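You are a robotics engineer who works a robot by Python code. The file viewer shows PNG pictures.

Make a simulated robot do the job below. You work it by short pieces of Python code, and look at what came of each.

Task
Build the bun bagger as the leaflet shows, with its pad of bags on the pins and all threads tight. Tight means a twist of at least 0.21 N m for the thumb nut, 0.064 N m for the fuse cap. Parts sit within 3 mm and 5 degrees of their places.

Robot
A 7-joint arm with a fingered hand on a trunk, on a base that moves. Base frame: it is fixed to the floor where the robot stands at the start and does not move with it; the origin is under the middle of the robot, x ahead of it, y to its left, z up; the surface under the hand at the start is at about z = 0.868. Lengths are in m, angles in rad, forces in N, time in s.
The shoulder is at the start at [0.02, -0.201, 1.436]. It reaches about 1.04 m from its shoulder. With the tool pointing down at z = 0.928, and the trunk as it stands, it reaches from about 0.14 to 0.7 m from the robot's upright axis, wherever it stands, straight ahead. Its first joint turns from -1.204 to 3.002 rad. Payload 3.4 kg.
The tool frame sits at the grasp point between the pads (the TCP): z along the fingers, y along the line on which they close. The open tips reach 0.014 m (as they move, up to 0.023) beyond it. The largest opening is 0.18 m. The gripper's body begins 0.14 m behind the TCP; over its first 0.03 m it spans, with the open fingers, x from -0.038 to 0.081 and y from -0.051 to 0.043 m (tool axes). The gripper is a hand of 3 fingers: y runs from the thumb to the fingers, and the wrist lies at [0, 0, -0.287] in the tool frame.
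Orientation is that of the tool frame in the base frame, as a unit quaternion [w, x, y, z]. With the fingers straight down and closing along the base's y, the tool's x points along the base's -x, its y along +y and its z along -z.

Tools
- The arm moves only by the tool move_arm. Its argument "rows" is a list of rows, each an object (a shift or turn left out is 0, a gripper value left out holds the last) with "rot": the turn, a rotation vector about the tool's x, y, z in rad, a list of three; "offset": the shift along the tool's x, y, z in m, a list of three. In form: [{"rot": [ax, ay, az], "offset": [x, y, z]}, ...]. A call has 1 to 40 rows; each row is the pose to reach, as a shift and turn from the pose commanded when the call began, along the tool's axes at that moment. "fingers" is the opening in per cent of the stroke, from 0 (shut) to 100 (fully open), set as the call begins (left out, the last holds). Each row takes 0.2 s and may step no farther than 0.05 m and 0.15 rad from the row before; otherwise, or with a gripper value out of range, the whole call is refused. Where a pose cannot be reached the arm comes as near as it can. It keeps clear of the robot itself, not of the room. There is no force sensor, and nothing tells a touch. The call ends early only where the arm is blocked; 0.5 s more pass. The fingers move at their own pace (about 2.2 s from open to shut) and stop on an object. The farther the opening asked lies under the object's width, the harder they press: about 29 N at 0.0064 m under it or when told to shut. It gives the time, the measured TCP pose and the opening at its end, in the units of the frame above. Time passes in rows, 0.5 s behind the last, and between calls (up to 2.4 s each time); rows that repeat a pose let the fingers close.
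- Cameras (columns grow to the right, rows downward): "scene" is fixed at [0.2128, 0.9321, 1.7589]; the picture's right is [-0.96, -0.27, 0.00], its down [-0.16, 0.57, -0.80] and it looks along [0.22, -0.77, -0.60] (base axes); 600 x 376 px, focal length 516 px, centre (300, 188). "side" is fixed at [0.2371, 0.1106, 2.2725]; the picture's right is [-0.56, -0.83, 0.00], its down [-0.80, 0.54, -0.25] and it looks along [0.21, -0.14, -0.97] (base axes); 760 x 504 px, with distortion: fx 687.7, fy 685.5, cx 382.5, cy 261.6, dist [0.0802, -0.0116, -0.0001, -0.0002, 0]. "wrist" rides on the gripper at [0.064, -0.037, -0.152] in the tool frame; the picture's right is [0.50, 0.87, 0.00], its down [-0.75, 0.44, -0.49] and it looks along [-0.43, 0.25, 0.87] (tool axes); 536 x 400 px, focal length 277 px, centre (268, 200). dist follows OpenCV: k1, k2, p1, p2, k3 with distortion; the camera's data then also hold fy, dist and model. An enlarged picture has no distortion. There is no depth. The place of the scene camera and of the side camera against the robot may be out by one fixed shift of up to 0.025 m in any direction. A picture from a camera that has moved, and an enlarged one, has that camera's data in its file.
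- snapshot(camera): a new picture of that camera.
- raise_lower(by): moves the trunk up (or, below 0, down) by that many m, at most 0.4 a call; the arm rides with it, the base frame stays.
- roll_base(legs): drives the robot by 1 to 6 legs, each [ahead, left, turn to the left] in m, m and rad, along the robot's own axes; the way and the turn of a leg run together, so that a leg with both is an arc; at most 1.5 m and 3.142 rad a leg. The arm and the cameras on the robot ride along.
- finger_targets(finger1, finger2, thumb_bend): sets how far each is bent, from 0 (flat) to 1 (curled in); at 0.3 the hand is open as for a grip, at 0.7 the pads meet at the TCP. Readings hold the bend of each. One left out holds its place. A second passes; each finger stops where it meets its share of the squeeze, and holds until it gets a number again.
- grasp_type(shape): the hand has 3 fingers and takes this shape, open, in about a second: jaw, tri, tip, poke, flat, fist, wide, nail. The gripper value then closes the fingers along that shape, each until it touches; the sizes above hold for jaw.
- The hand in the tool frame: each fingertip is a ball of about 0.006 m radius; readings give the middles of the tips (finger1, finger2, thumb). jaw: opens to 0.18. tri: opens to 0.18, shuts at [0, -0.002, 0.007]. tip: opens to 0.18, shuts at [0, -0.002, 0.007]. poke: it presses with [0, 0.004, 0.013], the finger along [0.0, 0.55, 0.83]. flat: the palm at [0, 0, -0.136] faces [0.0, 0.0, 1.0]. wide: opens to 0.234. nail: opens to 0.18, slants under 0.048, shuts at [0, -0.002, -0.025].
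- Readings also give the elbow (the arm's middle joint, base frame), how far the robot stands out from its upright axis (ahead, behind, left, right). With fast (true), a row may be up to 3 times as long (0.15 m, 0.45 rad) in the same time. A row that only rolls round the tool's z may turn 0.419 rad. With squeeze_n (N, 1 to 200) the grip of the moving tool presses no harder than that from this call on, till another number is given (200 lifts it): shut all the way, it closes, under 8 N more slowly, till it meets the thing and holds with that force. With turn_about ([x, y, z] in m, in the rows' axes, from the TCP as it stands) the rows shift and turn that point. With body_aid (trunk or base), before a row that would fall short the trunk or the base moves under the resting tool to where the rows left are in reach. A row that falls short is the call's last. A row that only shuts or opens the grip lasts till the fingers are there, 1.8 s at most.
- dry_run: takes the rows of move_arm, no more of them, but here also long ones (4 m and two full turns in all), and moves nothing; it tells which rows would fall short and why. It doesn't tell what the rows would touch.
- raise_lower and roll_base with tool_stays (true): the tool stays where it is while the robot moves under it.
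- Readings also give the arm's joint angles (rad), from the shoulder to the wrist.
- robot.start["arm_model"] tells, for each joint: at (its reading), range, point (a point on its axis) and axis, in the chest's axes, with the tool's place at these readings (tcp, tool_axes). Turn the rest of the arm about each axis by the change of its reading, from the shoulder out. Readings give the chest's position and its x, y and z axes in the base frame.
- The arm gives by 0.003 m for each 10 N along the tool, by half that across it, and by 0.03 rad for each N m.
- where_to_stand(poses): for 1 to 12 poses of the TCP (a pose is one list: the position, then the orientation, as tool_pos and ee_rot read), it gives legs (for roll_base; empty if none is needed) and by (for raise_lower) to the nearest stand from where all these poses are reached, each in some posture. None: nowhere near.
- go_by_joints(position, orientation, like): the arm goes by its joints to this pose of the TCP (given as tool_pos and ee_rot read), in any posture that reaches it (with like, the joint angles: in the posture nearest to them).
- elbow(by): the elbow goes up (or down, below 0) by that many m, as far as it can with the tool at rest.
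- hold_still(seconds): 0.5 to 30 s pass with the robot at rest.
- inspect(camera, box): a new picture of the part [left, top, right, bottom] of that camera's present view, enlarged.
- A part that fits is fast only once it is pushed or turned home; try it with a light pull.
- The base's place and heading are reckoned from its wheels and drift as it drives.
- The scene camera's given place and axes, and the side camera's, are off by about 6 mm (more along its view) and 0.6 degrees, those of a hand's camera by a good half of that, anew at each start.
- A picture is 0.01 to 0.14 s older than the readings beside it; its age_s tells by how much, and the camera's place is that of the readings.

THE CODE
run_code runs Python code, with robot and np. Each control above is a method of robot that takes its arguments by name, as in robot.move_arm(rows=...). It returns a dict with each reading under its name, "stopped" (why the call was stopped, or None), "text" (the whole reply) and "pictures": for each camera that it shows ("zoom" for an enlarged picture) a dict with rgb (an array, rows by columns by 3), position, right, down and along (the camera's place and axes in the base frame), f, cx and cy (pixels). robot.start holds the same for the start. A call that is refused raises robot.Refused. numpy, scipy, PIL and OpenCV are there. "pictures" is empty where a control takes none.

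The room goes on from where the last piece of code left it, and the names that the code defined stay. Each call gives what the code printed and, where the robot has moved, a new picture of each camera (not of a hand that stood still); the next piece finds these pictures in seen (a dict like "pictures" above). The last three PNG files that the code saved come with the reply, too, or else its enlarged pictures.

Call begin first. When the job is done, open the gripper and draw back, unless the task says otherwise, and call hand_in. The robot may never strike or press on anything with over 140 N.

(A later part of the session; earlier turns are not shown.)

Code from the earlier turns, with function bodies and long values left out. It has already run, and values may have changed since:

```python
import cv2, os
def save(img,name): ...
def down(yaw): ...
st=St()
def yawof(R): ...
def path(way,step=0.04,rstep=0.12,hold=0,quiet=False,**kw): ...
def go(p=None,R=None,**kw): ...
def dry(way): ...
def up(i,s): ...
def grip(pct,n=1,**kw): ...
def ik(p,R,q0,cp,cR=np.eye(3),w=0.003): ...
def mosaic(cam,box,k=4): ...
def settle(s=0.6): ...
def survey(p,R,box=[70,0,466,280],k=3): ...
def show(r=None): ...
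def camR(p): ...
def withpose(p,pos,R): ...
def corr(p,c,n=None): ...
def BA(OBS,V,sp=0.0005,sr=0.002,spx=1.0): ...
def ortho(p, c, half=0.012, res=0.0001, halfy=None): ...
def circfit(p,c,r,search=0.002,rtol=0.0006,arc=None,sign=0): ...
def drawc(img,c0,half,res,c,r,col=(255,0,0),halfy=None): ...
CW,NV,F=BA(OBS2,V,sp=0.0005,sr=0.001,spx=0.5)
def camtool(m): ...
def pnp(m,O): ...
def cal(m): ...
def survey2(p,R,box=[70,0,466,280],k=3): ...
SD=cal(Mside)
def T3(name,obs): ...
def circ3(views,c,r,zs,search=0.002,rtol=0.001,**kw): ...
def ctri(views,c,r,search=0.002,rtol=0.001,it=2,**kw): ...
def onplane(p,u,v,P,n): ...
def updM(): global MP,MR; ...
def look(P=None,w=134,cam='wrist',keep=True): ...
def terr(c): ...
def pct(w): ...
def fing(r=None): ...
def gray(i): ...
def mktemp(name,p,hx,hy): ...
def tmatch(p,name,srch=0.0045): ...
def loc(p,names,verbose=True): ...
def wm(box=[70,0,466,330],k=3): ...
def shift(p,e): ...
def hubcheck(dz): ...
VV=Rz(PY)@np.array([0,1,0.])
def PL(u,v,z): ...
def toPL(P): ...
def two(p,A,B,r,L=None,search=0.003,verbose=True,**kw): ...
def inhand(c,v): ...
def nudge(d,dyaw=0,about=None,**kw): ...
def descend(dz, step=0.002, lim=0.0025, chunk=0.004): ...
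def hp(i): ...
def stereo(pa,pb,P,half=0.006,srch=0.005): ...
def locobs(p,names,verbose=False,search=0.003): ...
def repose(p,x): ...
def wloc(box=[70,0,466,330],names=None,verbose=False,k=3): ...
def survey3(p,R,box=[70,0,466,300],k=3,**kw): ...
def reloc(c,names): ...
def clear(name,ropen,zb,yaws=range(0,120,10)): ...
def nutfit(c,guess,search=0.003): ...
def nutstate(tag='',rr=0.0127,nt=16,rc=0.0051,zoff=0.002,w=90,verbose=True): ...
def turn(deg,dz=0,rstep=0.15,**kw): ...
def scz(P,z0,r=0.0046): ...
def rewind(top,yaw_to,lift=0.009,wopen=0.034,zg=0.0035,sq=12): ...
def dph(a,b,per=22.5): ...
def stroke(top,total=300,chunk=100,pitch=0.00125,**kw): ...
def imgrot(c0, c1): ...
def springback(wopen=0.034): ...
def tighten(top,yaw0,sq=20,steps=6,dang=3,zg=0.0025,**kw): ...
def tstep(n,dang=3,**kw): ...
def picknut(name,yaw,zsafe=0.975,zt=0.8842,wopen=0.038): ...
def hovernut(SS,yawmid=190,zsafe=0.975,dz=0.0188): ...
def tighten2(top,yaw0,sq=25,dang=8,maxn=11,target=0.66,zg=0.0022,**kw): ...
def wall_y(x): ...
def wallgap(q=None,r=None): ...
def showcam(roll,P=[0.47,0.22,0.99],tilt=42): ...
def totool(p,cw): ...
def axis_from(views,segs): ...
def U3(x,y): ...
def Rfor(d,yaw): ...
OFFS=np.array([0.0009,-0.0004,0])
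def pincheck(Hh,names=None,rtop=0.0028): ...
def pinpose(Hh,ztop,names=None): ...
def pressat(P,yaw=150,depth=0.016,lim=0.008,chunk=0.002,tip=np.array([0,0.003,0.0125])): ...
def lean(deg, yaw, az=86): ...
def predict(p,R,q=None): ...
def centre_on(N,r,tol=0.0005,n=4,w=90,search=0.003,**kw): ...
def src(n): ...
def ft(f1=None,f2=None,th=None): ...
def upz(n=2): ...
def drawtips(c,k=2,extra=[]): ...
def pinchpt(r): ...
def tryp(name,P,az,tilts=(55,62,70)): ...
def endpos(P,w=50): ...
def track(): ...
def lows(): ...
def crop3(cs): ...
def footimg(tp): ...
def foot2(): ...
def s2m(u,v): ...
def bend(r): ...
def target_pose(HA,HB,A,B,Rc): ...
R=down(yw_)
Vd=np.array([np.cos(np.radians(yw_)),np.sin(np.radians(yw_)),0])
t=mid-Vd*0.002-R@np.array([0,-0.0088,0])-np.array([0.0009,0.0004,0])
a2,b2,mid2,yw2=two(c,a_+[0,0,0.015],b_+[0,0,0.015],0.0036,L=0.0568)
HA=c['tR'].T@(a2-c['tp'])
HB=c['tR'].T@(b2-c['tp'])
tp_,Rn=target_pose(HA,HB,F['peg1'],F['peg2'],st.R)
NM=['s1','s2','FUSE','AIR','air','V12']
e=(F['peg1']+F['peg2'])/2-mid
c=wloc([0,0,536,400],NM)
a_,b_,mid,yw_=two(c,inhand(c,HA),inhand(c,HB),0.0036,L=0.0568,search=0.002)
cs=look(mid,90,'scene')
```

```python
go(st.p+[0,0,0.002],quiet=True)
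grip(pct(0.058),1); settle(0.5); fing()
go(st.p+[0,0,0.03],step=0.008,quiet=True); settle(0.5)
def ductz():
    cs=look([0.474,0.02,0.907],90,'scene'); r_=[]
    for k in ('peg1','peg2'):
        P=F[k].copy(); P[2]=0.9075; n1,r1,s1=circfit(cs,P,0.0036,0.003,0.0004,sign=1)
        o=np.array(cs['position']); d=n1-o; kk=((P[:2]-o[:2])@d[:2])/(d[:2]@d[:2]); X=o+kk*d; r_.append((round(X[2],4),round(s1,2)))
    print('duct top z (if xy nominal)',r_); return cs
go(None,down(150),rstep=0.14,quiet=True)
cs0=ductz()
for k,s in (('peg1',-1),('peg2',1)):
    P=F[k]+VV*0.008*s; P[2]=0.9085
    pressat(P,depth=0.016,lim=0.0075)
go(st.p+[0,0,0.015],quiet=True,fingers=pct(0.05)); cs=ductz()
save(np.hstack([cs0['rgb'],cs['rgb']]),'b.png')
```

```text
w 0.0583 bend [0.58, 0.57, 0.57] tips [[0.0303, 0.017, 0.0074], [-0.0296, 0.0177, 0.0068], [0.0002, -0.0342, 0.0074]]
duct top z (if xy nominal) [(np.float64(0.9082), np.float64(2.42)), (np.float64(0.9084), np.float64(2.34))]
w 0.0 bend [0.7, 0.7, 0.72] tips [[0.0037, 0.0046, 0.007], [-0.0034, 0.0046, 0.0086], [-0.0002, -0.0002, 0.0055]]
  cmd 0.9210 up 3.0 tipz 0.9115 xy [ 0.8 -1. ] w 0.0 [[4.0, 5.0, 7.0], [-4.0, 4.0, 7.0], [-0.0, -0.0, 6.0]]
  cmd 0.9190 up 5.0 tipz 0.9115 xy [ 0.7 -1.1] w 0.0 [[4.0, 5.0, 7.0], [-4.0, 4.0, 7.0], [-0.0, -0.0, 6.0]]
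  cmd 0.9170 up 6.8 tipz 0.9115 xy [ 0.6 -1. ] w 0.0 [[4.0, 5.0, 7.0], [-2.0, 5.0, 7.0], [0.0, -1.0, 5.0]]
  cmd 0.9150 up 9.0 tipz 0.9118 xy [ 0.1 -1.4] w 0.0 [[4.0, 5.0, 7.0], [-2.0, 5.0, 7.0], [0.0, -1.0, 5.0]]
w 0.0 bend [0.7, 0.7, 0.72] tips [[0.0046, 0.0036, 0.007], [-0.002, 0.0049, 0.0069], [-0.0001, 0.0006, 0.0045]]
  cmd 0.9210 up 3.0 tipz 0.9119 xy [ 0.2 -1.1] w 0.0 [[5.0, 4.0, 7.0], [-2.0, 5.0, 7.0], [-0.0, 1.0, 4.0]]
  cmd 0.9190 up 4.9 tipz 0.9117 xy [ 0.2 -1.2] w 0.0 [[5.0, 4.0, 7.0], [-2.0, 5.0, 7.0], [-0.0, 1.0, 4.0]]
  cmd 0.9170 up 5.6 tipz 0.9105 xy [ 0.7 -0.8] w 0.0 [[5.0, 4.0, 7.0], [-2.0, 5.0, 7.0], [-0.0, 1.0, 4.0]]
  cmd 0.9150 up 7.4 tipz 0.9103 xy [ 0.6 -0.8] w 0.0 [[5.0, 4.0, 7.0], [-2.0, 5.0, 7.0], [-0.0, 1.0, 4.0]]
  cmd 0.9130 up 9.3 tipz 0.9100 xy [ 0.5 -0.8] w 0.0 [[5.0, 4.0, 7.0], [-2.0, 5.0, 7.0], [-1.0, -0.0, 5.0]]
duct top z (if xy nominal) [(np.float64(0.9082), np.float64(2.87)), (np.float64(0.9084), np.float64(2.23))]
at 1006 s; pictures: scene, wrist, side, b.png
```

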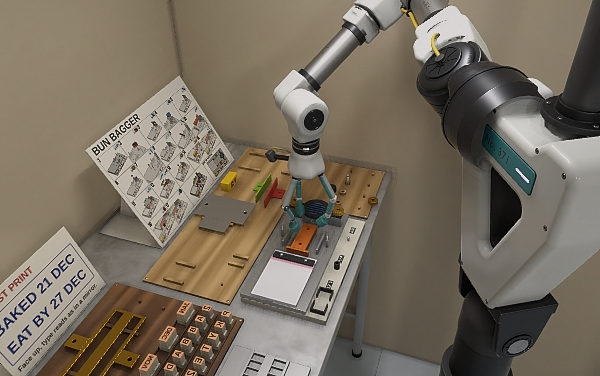

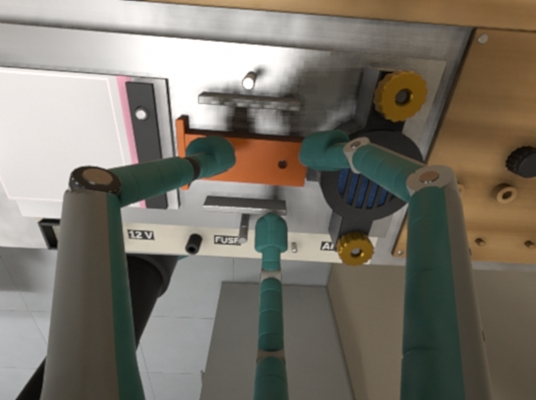

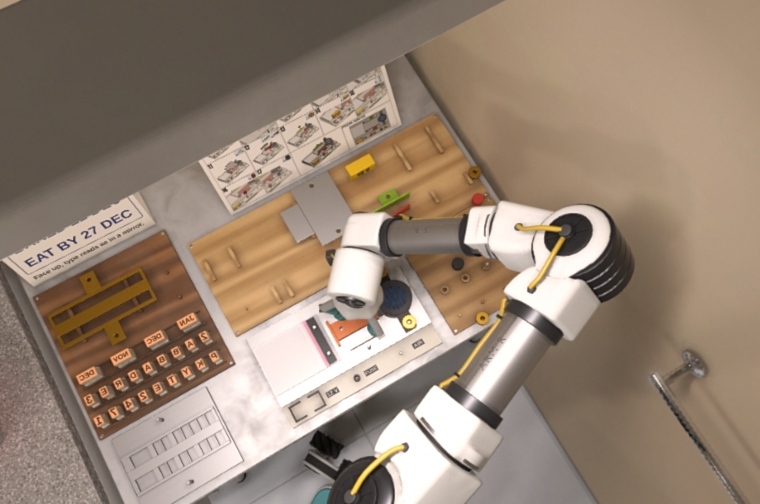

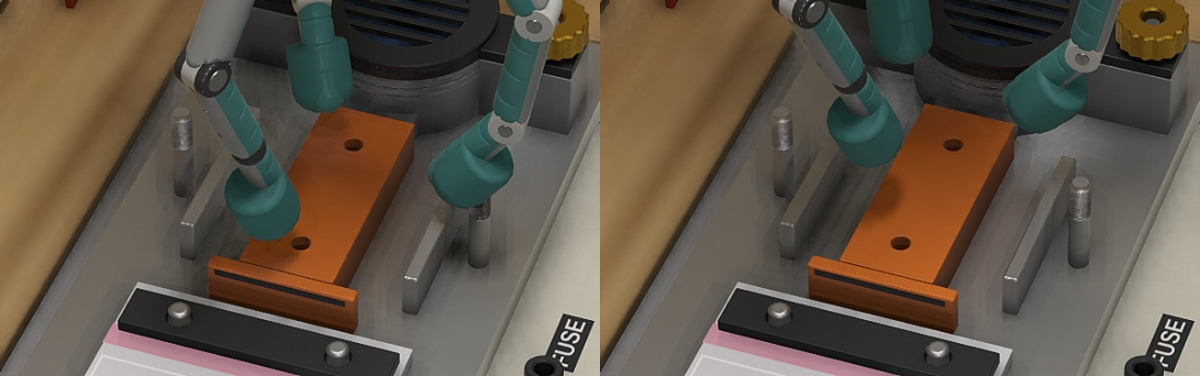

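```python
go([0.55,0.0,0.975],down(120),quiet=True,rstep=0.14,squeeze_n=30,fingers=pct(0.11))
go([0.686,-0.058,0.96],down(86.5),quiet=True,rstep=0.14)
ft(bend(0.066),bend(0.066),0.23); settle(0.5); fing()
go([0.686,-0.058,0.93],step=0.015,quiet=True); settle(0.6)
c=wm([0,0,536,400]); off=c['tp']-st.p; print(np.round(off*1000,1))
G0=np.array([0.715,-0.045,0.881])
save(ortho(c,G0,0.1,0.0002),'a.png'); save(ortho(SD,G0,0.1,0.0002),'c.png')
cs=look(G0,110,'scene'); save(up(cs['rgb'],2.5),'b.png')
```

```text
bend [0.43, 0.43, 0.26] [[58.6, 32.6, 7.9], [-58.0, 32.8, 7.2], [0.4, -103.8, 4.7]] None
w 0.136 bend [0.43, 0.43, 0.23] tips [[0.0586, 0.0326, 0.0079], [-0.058, 0.0328, 0.0072], [0.0002, -0.1058, 0.0028]]
[1.3 0.3 1.6]
at 1013 s; pictures: scene, wrist, side, a.png, c.png, b.png
```

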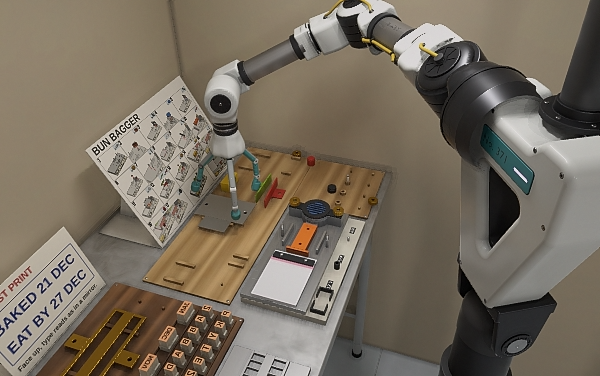

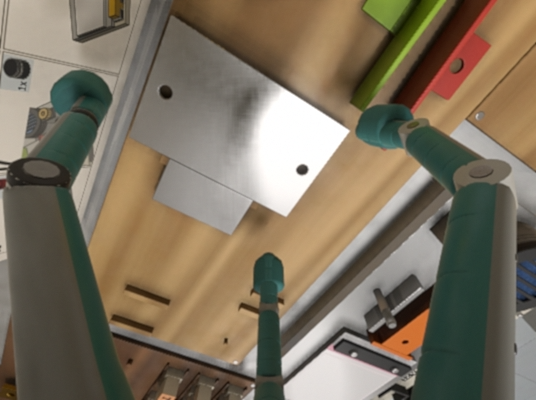

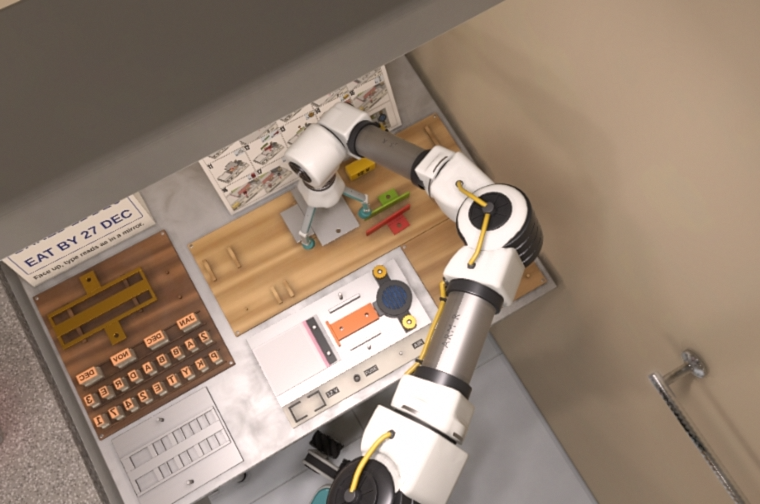

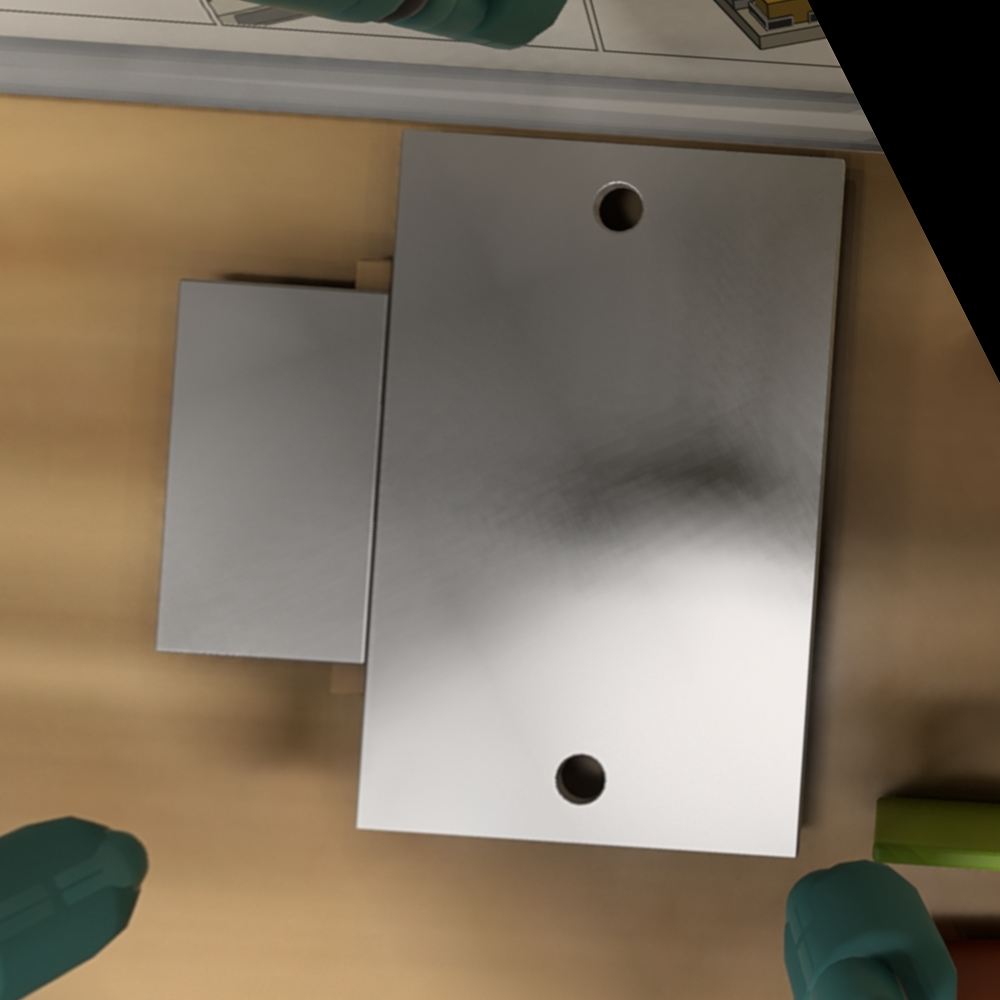

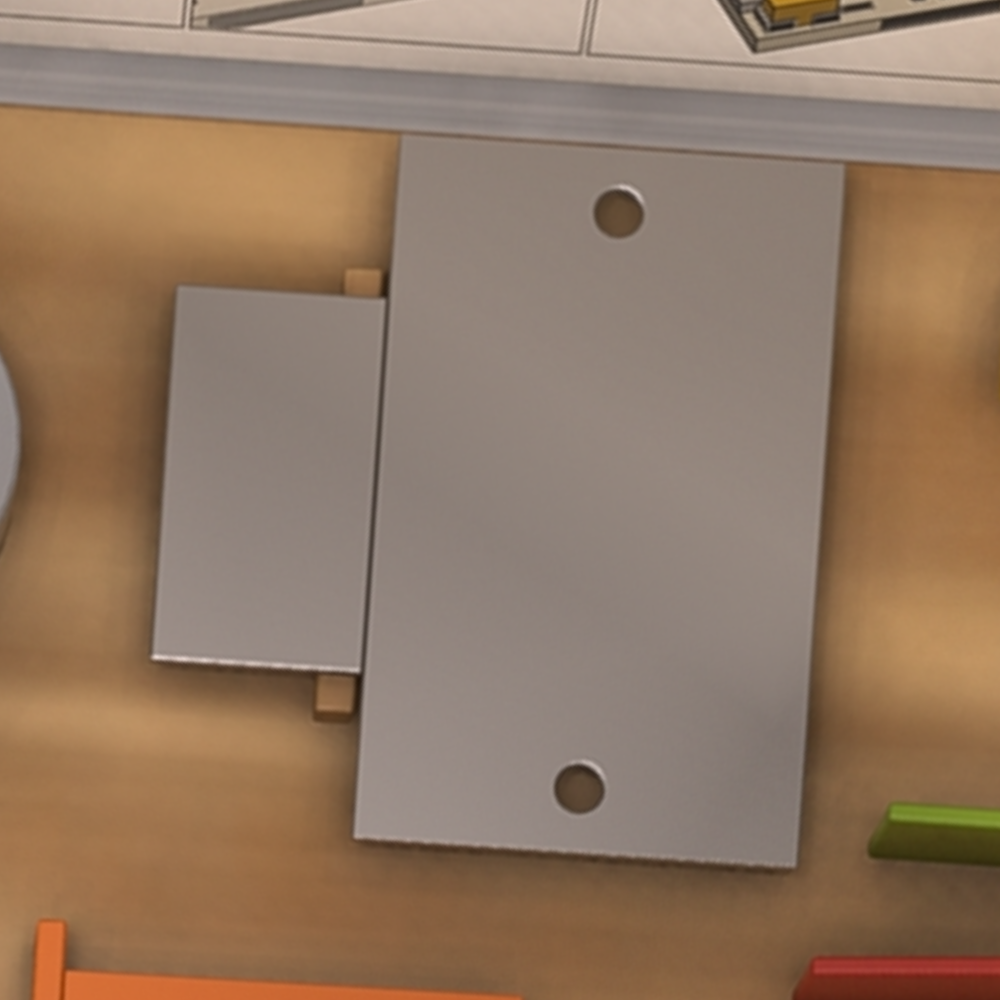

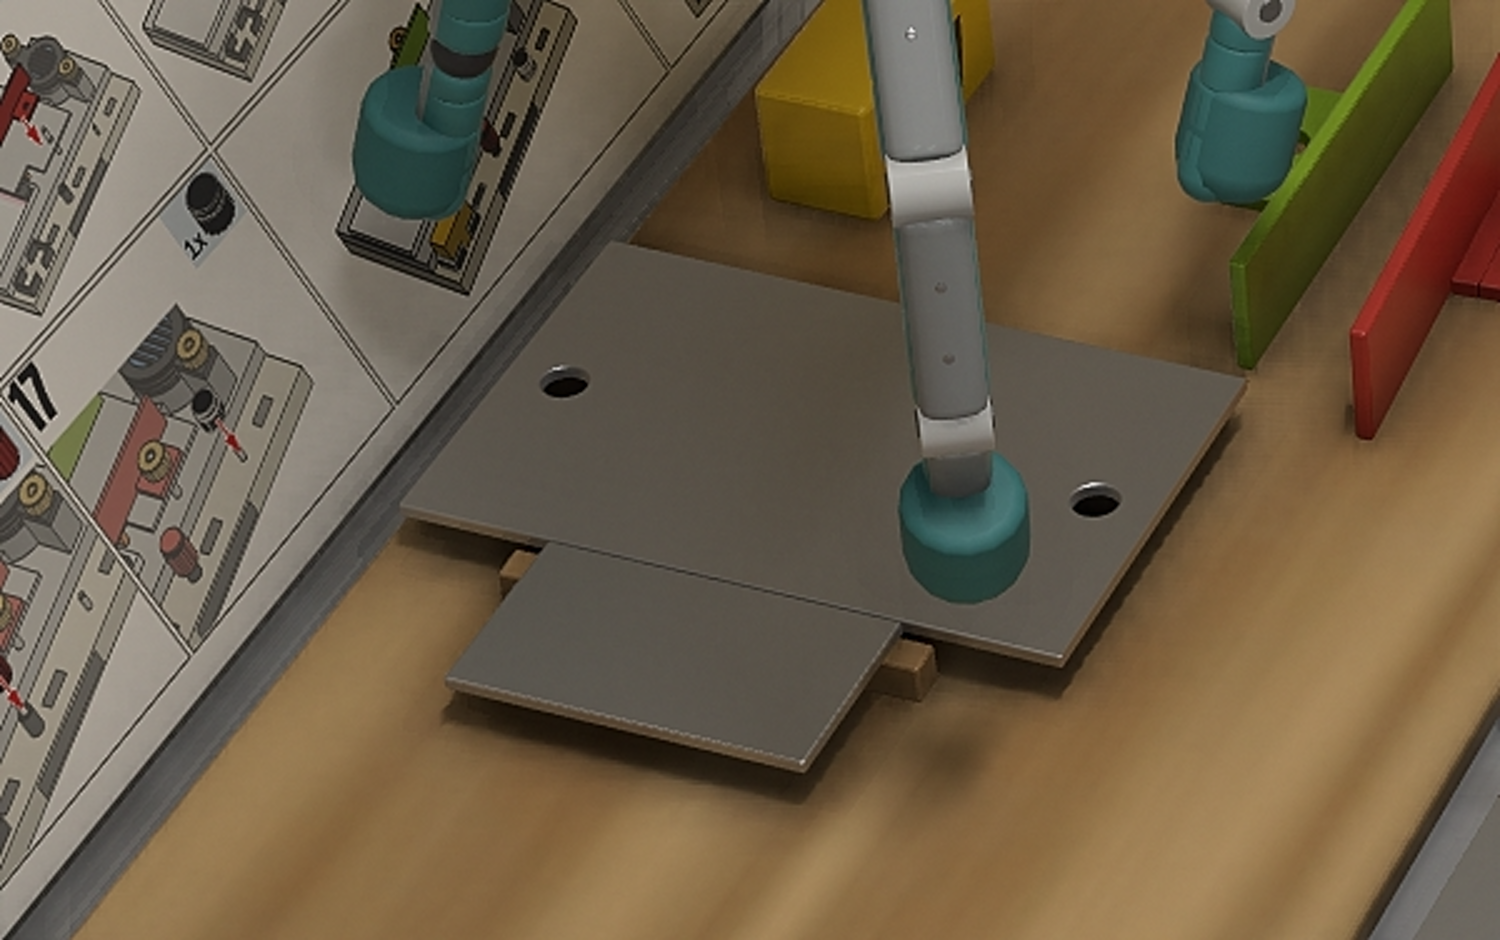

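```python
a_,b_,mid,yw_=two(c,[0.7738,-0.0688,0.880],[0.6592,-0.061,0.880],0.005,L=0.1156)
GP=mid-off*[0.5,0.5,0]; Ug=np.array([np.cos(np.radians(yw_)),np.sin(np.radians(yw_)),0])
org=GP+Ug*0.0232; R=down(270+yw_)
go([0.68,-0.058,0.96],step=0.015,quiet=True)
ft(bend(0.0645),bend(0.0645),0.245)
path([([0.69,-0.06,0.96],down(175)),([0.70,-0.06,0.96],R)],rstep=0.14,quiet=True)
go([org[0],org[1],0.95],step=0.015,quiet=True); go([org[0],org[1],0.90],step=0.012); settle(0.6); fing()
c=wm([0,0,536,400]); off=c['tp']-st.p; print(np.round(off*1000,1))
a_,b_,mid,yw_=two(c,a_,b_,0.005,L=0.1156)
def topview(c,G0,half=0.1,res=0.0002):
    o=ortho(c,G0,half,res)
    for t in st.r['fingertips']:
        P=inhand(c,np.array(t)); cv2.circle(o,(int((G0[1]+half-P[1])/res),int((G0[0]+half-P[0])/res)),int(0.0065/res),(255,255,0),1)
    return o
G0[2]=mid[2]; save(topview(c,G0),'a.png')
```

```text
holes [ 0.7739 -0.0683  0.8793] [ 0.6586 -0.0606  0.8793] r 4.73 4.96 s 2.09 3.04 len 0.1152 yaw -3.83 mid [ 0.7163 -0.0644  0.8793]
bend [0.44, 0.44, 0.27] [[56.2, 32.2, 6.2], [-56.0, 32.0, 6.5], [-0.1, -104.9, 3.9]] None
t 1023.3 p [ 0.7381 -0.0666  0.9009] yaw 265.9 z [-0.    -0.003 -1.   ] w 0.1333 err [-0.6 -0.4  0.9] rerr [-0.16  0.01 -0.22] q [ 0.78  1.39 -1.2   1.12 -1.52  1.14 -2.91] elb [ 0.42 -0.15  1.34] 
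w 0.1333 bend [0.44, 0.44, 0.27] tips [[0.0562, 0.0322, 0.0062], [-0.056, 0.032, 0.0065], [-0.0001, -0.1049, 0.0039]]
[ 1.3 -1.   0.6]
holes [ 0.7743 -0.0693  0.879 ] [ 0.659  -0.0612  0.879 ] r 4.94 5.00 s 1.52 2.24 len 0.1154 yaw -4.05 mid [ 0.7167 -0.0653  0.879 ]
at 1024 s; pictures: scene, wrist, side, a.png
```

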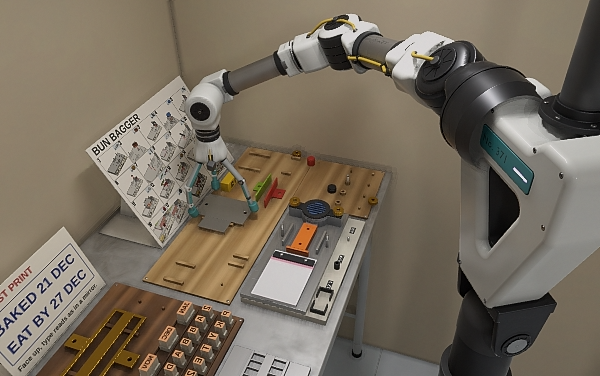

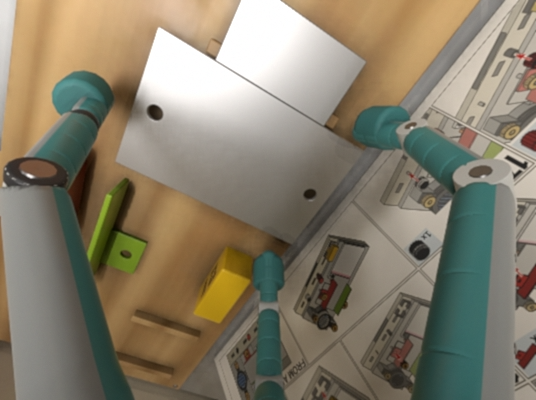

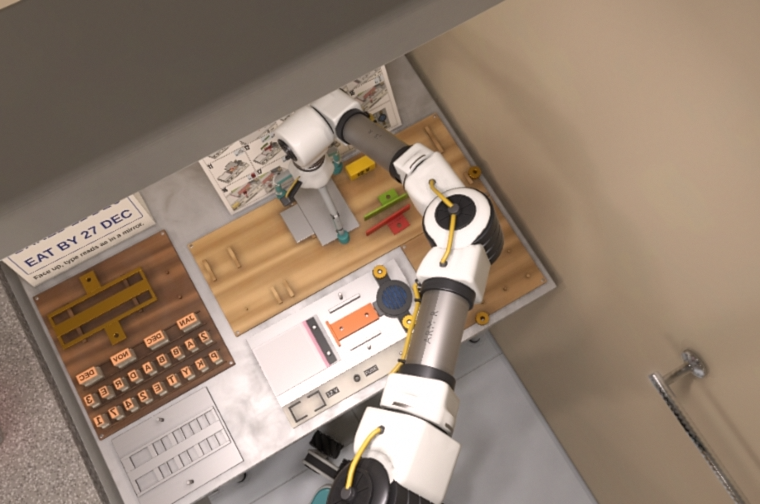

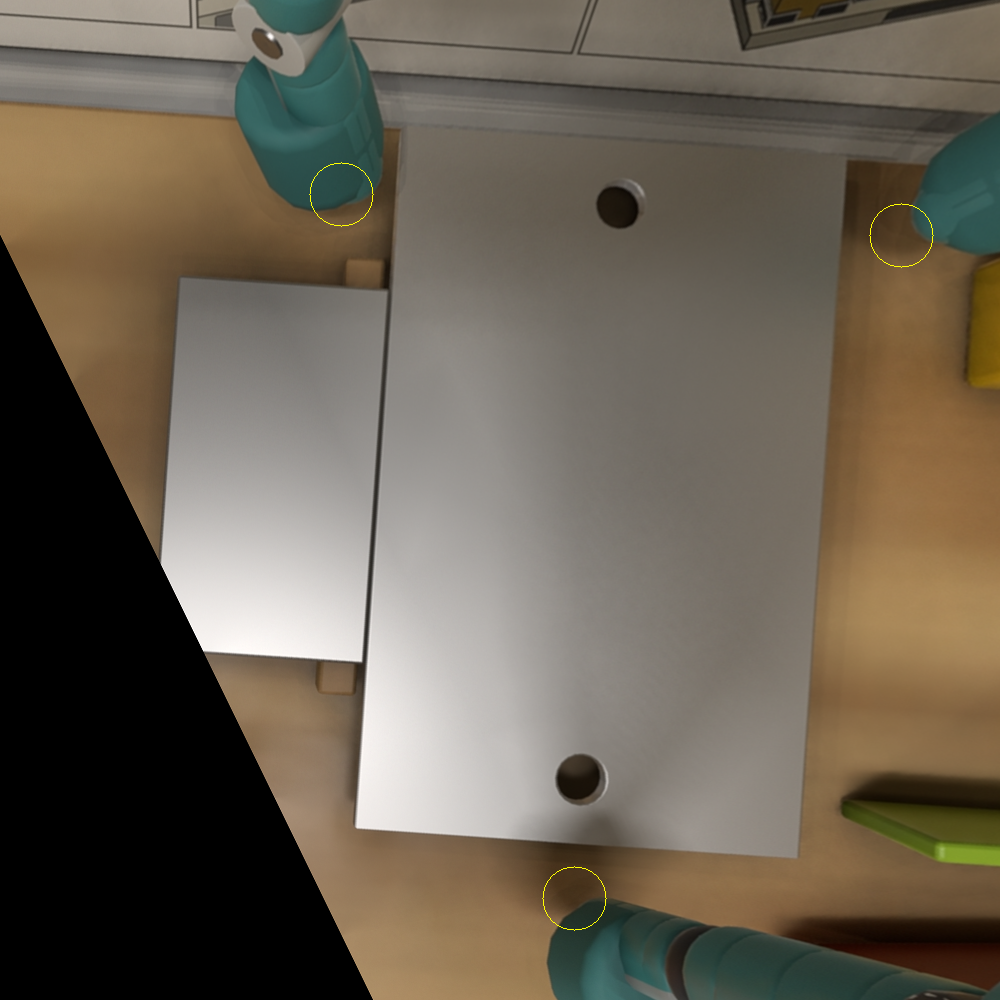

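```python
go(st.p+[-0.0012,0.0004,-0.010],step=0.005,quiet=True)
go([st.p[0],st.p[1],0.8830],step=0.002,quiet=True,squeeze_n=10); print(np.round(upz()*1000,1))
ft(bend(0.061),bend(0.061),0.284)
c=wm([0,0,536,400]); o1=topview(c,G0,0.1,0.00025)
ft(bend(0.050),bend(0.050),None); settle(0.6); fing()
go(st.p+[0,0,0.004],step=0.001,quiet=True); fing()
go(st.p+[0,0,0.008],step=0.003,quiet=True); fing()
c=wm([0,0,536,400]); a2,b2,mid2,yw2=two(c,a_+[0,0,0.012],b_+[0,0,0.012],0.005,L=0.1156); print(np.round((c['tp']-st.p)*1000,1))
HA=c['tR'].T@(a2-c['tp']); HB=c['tR'].T@(b2-c['tp']); print(np.round(HA*1000,1),np.round(HB*1000,1))
save(np.hstack([o1,topview(c,np.array([G0[0],G0[1],mid2[2]]),0.1,0.00025)]),'a.png')
cs=look(G0,110,'scene'); save(up(cs['rgb'],2.5),'b.png')
```

```text
[ 2.2 -2.7  0.1]
bend [0.45, 0.45, 0.27] [[55.6, 31.2, 7.0], [-55.2, 32.7, 7.3], [0.3, -97.6, 8.0]] None
bend [0.47, 0.48, 0.29] [[50.5, 28.2, 8.1], [-49.0, 28.1, 7.4], [0.3, -100.0, 5.6]] None
w 0.1228 bend [0.47, 0.48, 0.29] tips [[0.0496, 0.029, 0.0082], [-0.0491, 0.0295, 0.0075], [0.0003, -0.1, 0.0056]]
w 0.1233 bend [0.47, 0.48, 0.29] tips [[0.0496, 0.029, 0.0082], [-0.0491, 0.0295, 0.0075], [0.0003, -0.1, 0.0056]]
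w 0.1234 bend [0.47, 0.48, 0.29] tips [[0.0497, 0.0287, 0.0082], [-0.0491, 0.0295, 0.0075], [0.0003, -0.1, 0.0056]]
holes [ 0.7739 -0.0671  0.8948] [ 0.6586 -0.0591  0.8948] r 4.44 4.93 s 2.10 0.85 len 0.1184 yaw -3.96 mid [ 0.7162 -0.0631  0.8948]
[ 1.3 -1.4  2. ]
[ 2.5 35.   2.2] [  2.4 -80.6   2.1]
at 1031 s; pictures: scene, wrist, side, a.png, b.png
```

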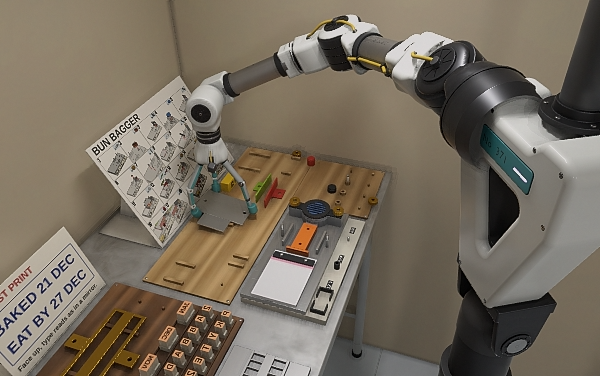

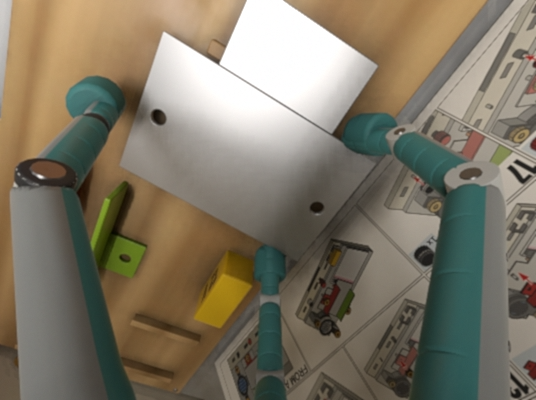

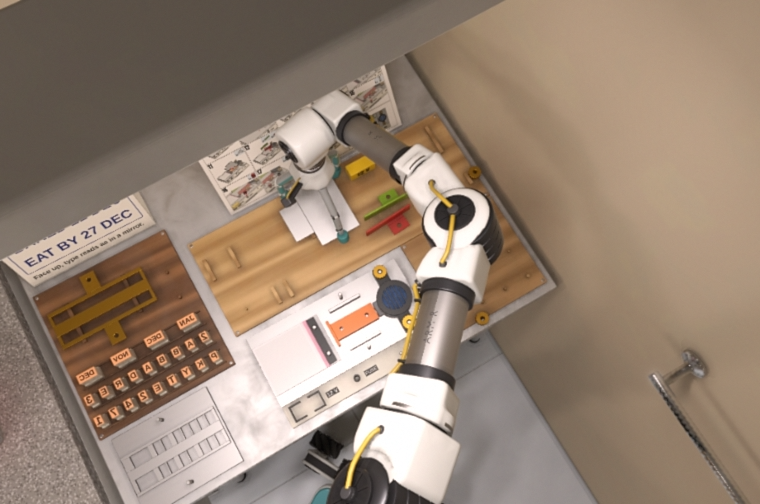

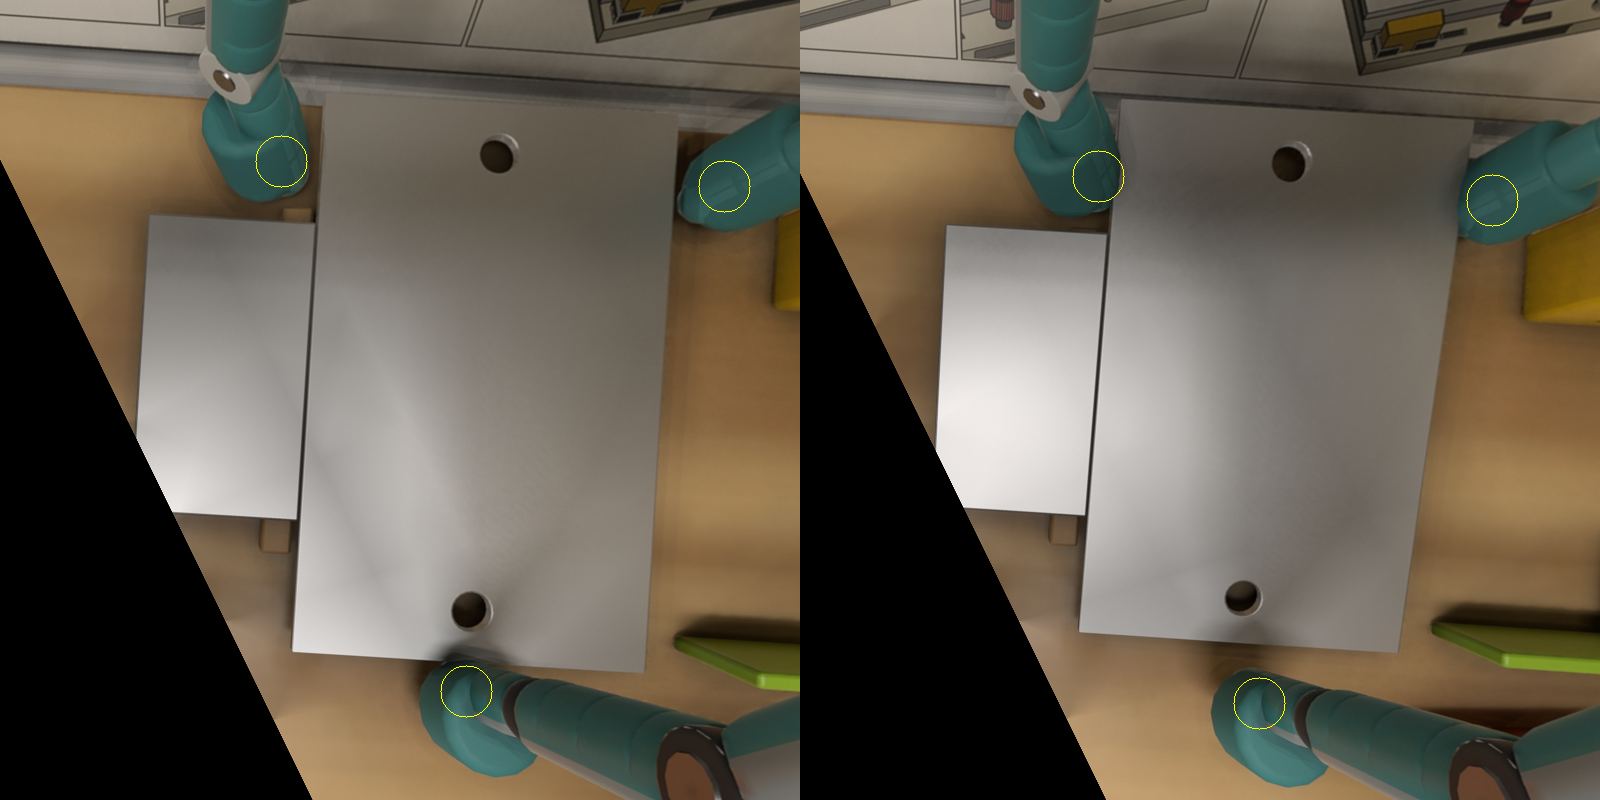

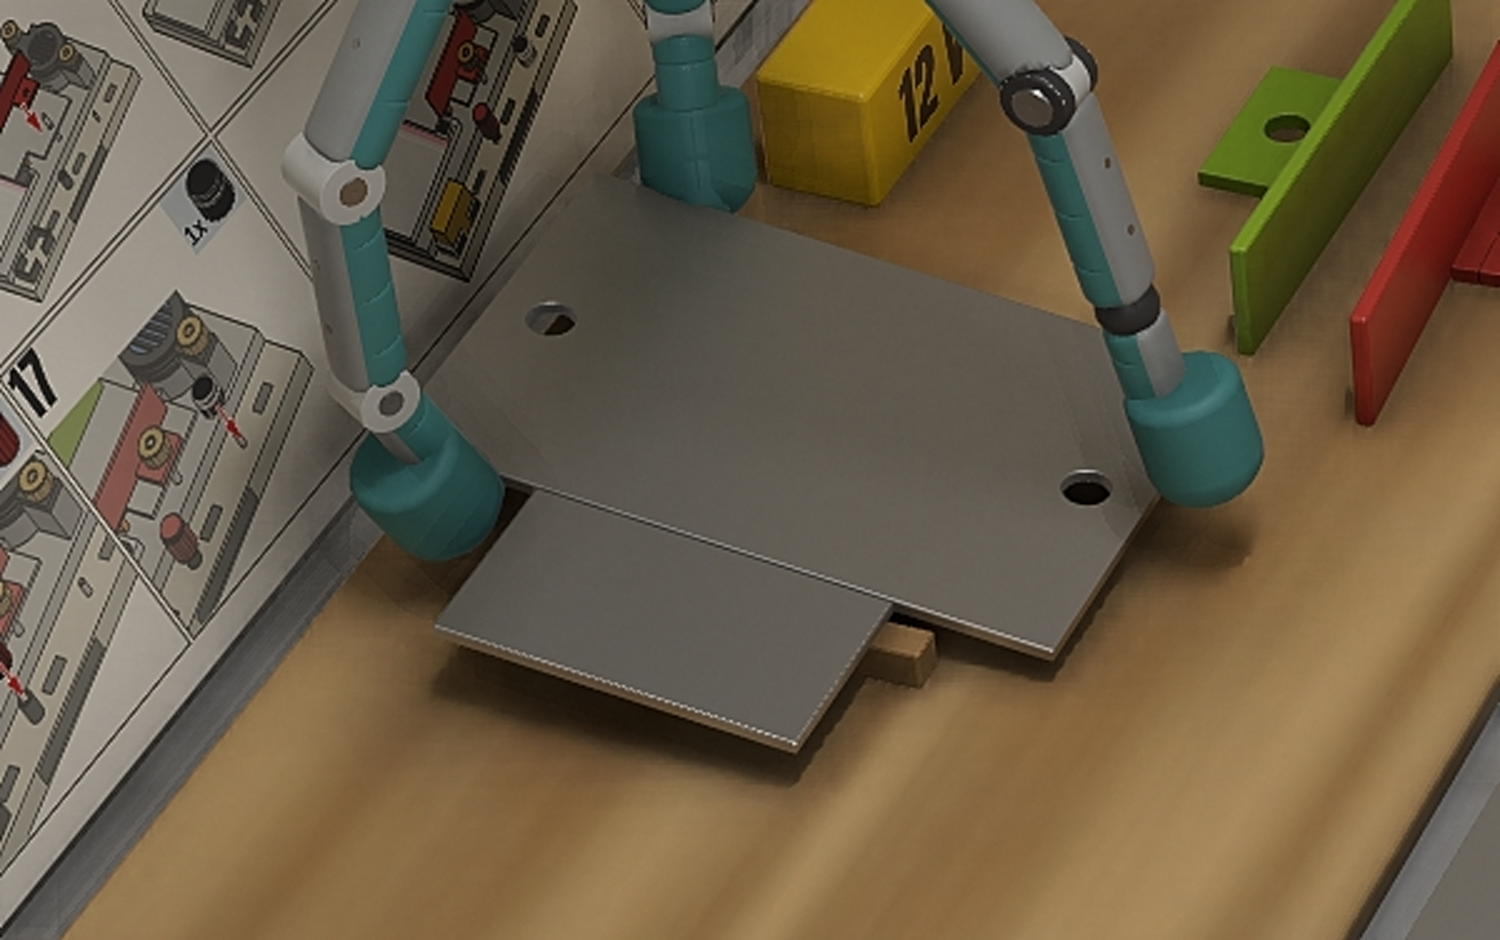

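```python
go([st.p[0],st.p[1],0.8826],step=0.003,quiet=True,squeeze_n=12); print(np.round(upz()*1000,1))
ft(None,None,0.305); settle(0.5); fing()
c=wm([0,0,536,400]); o1=topview(c,G0,0.1,0.00025); a1,b1,mid1,_=two(c,a_,b_,0.005,L=None); print('thumb-side edge in tool y',(c['tR'].T@(b1-Ug*0.0125-c['tp']))*1000)
go(st.p+[0,0,0.004],step=0.001,quiet=True); fing()
go(st.p+[0,0,0.006],step=0.003,quiet=True); fing()
c=wm([0,0,536,400]); a2,b2,mid2,yw2=two(c,a1+[0,0,0.010],b1+[0,0,0.010],0.005,L=None); print(np.round((c['tp']-st.p)*1000,1))
save(np.hstack([o1,topview(c,np.array([G0[0],G0[1],mid2[2]]),0.1,0.00025)]),'a.png')
cs=look(G0,110,'scene'); save(up(cs['rgb'],2.5),'b.png')
```

```text
[ 1.4 -2.9  1.3]
bend [0.47, 0.48, 0.29] [[48.6, 29.3, 8.6], [-49.1, 29.5, 6.7], [0.3, -97.5, 6.9]] None
w 0.1214 bend [0.47, 0.48, 0.28] tips [[0.0486, 0.0293, 0.0086], [-0.0491, 0.0295, 0.0067], [0.0003, -0.0975, 0.0069]]
holes [ 0.7767 -0.0709  0.879 ] [ 0.6611 -0.0637  0.879 ] r 4.95 4.97 s 1.52 1.95 len 0.1158 yaw -3.58 mid [ 0.7189 -0.0673  0.879 ]
thumb-side edge in tool y [ -0.39474141 -90.49108387   4.97423281]
w 0.1205 bend [0.47, 0.47, 0.3] tips [[0.0486, 0.0293, 0.0086], [-0.0487, 0.0305, 0.0088], [0.0006, -0.0968, 0.0067]]
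w 0.1204 bend [0.47, 0.48, 0.3] tips [[0.0499, 0.0294, 0.0078], [-0.0487, 0.0305, 0.0088], [0.0006, -0.0968, 0.0067]]
holes [ 0.775  -0.0691  0.889 ] [ 0.6581 -0.0638  0.889 ] r 4.33 4.95 s 2.04 0.73 len 0.1170 yaw -2.60 mid [ 0.7166 -0.0664  0.889 ]
[ 1.3 -2.4  0.7]
at 1036 s; pictures: scene, wrist, side, a.png, b.png
```

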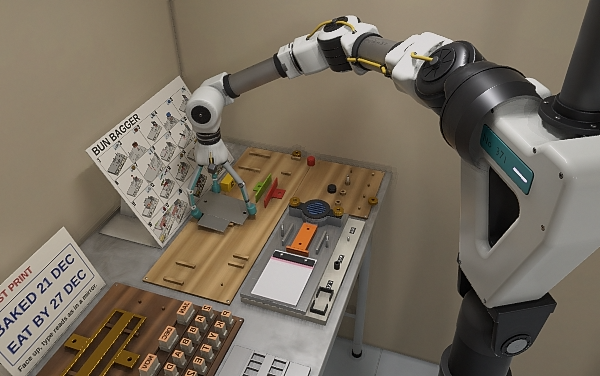

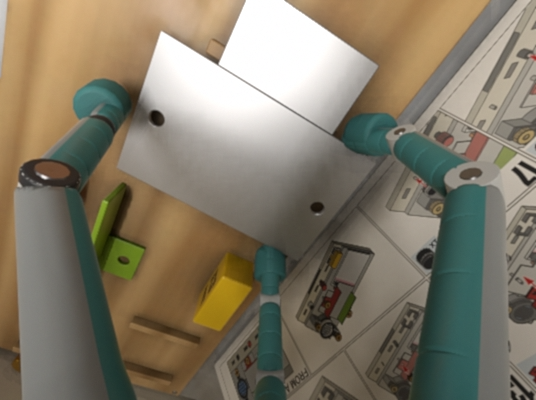

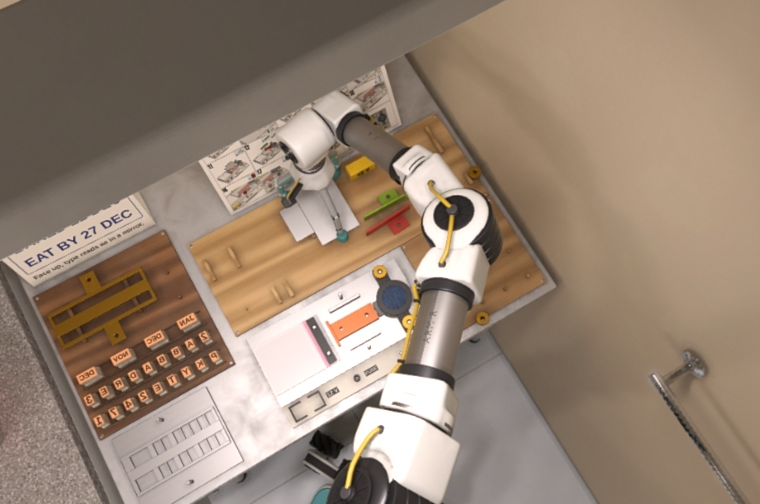

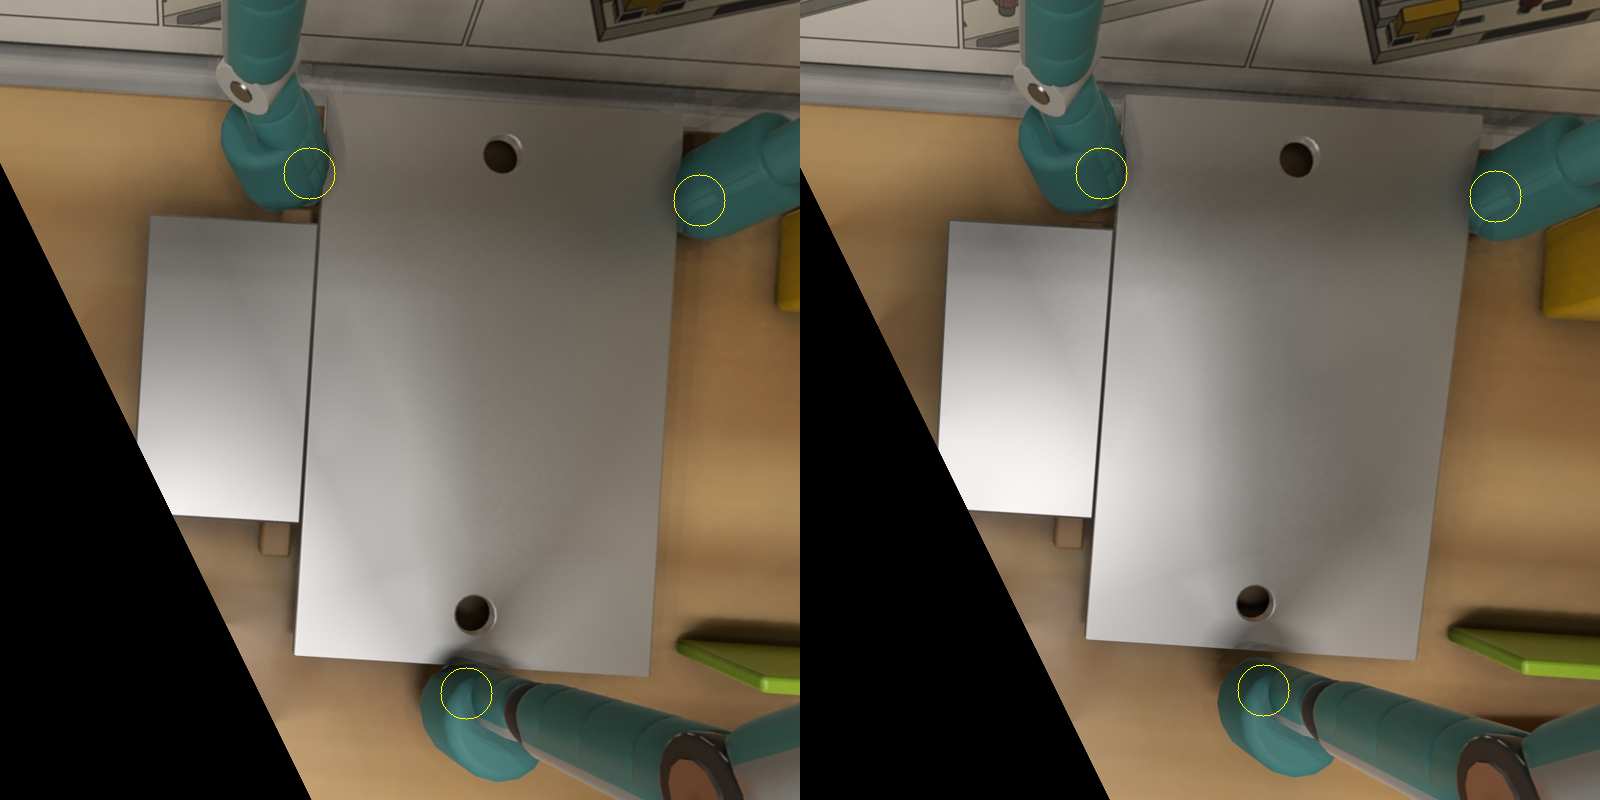

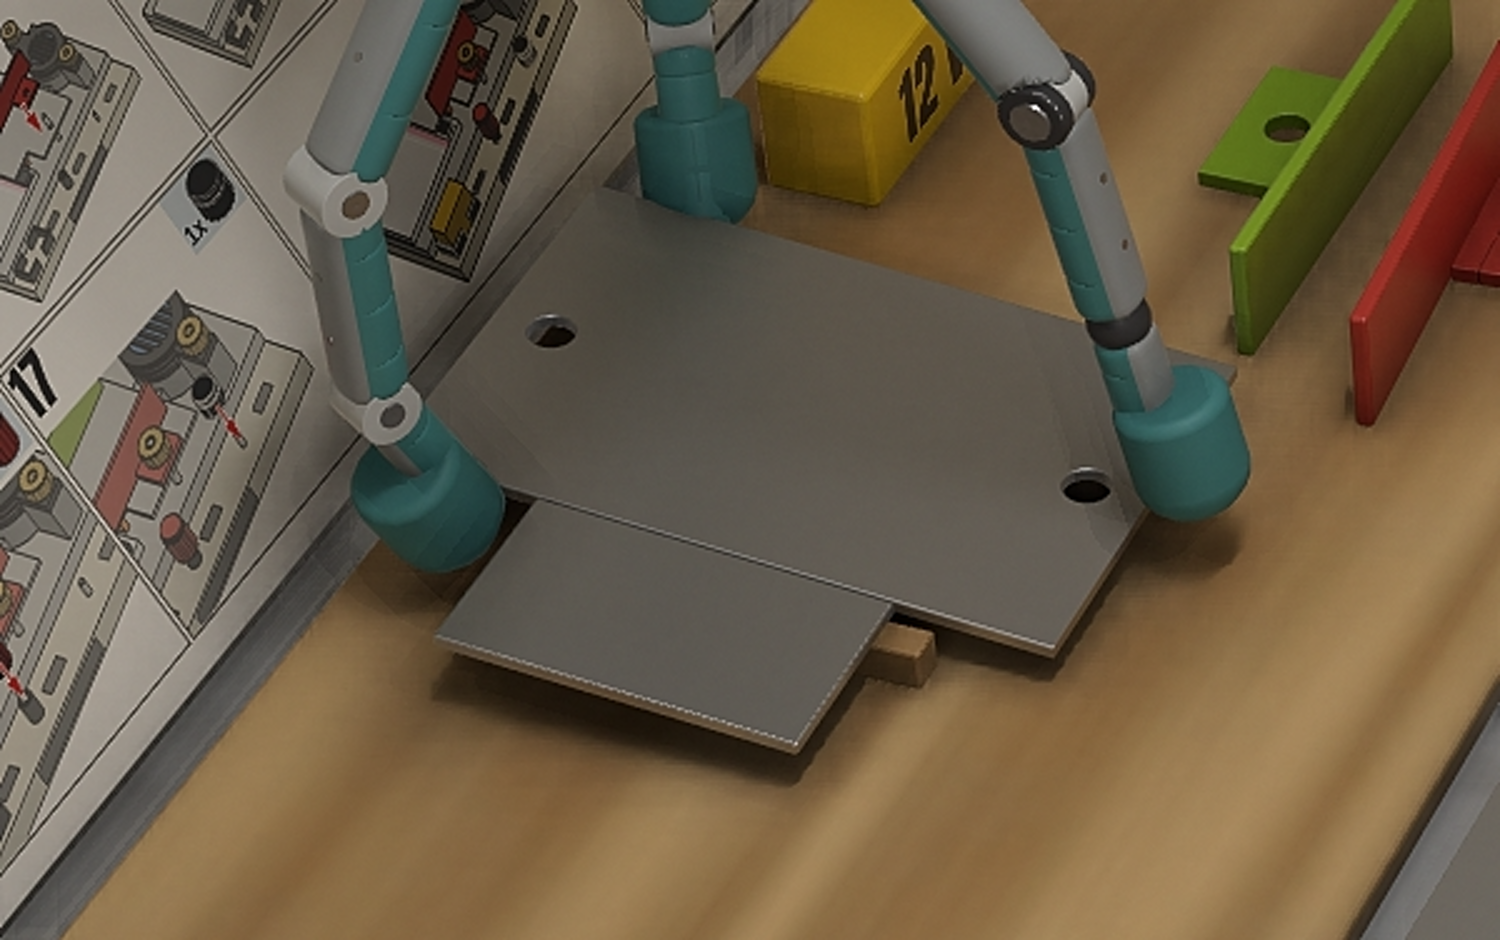

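```python
go([st.p[0],st.p[1],0.8834],step=0.003,quiet=True,squeeze_n=12); print(np.round(upz()*1000,1))
ft(None,None,0.322); settle(0.5); fing()
c=wm([0,0,536,400]); o1=topview(c,G0,0.1,0.00025); a1,b1,mid1,_=two(c,a_,b_,0.005,L=None); print('thumb-side edge in tool y',(c['tR'].T@(b1-Ug*0.0125-c['tp']))*1000)
go(st.p+[0,0,0.004],step=0.001,quiet=True); fing()
go(st.p+[0,0,0.006],step=0.003,quiet=True); fing()
c=wm([0,0,536,400]); a2,b2,mid2,yw2=two(c,a1+[0,0,0.010],b1+[0,0,0.010],0.005,L=None); print(np.round((c['tp']-st.p)*1000,1))
save(np.hstack([o1,topview(c,np.array([G0[0],G0[1],mid2[2]]),0.1,0.00025)]),'a.png')
cs=look(G0,110,'scene'); save(up(cs['rgb'],2.5),'b.png')
```

```text
[ 2.2 -2.5  1.7]
bend [0.47, 0.47, 0.32] [[49.2, 32.0, 8.1], [-48.8, 32.2, 7.6], [-0.6, -93.1, 7.1]] None
w 0.1176 bend [0.47, 0.47, 0.32] tips [[0.0494, 0.0321, 0.0083], [-0.0488, 0.0322, 0.0076], [0.0003, -0.0913, 0.008]]
holes [ 0.7726 -0.0702  0.879 ] [ 0.6585 -0.064   0.879 ] r 4.69 4.50 s 0.52 0.84 len 0.1143 yaw -3.10 mid [ 0.7155 -0.0671  0.879 ]
thumb-side edge in tool y [ -1.5159804  -93.85716752   6.67200947]
w 0.116 bend [0.47, 0.47, 0.32] tips [[0.0494, 0.0321, 0.0083], [-0.0488, 0.0322, 0.0076], [-0.0006, -0.0898, 0.0072]]
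w 0.1159 bend [0.47, 0.47, 0.32] tips [[0.0494, 0.0321, 0.0083], [-0.0488, 0.0322, 0.0076], [-0.0006, -0.0898, 0.0072]]
holes [ 0.774 -0.068  0.889] [ 0.6607 -0.0634  0.889 ] r 4.67 4.87 s 0.50 0.80 len 0.1134 yaw -2.36 mid [ 0.7174 -0.0657  0.889 ]
[ 2.2 -1.3  1.5]
at 1041 s; pictures: scene, wrist, side, a.png, b.png
```

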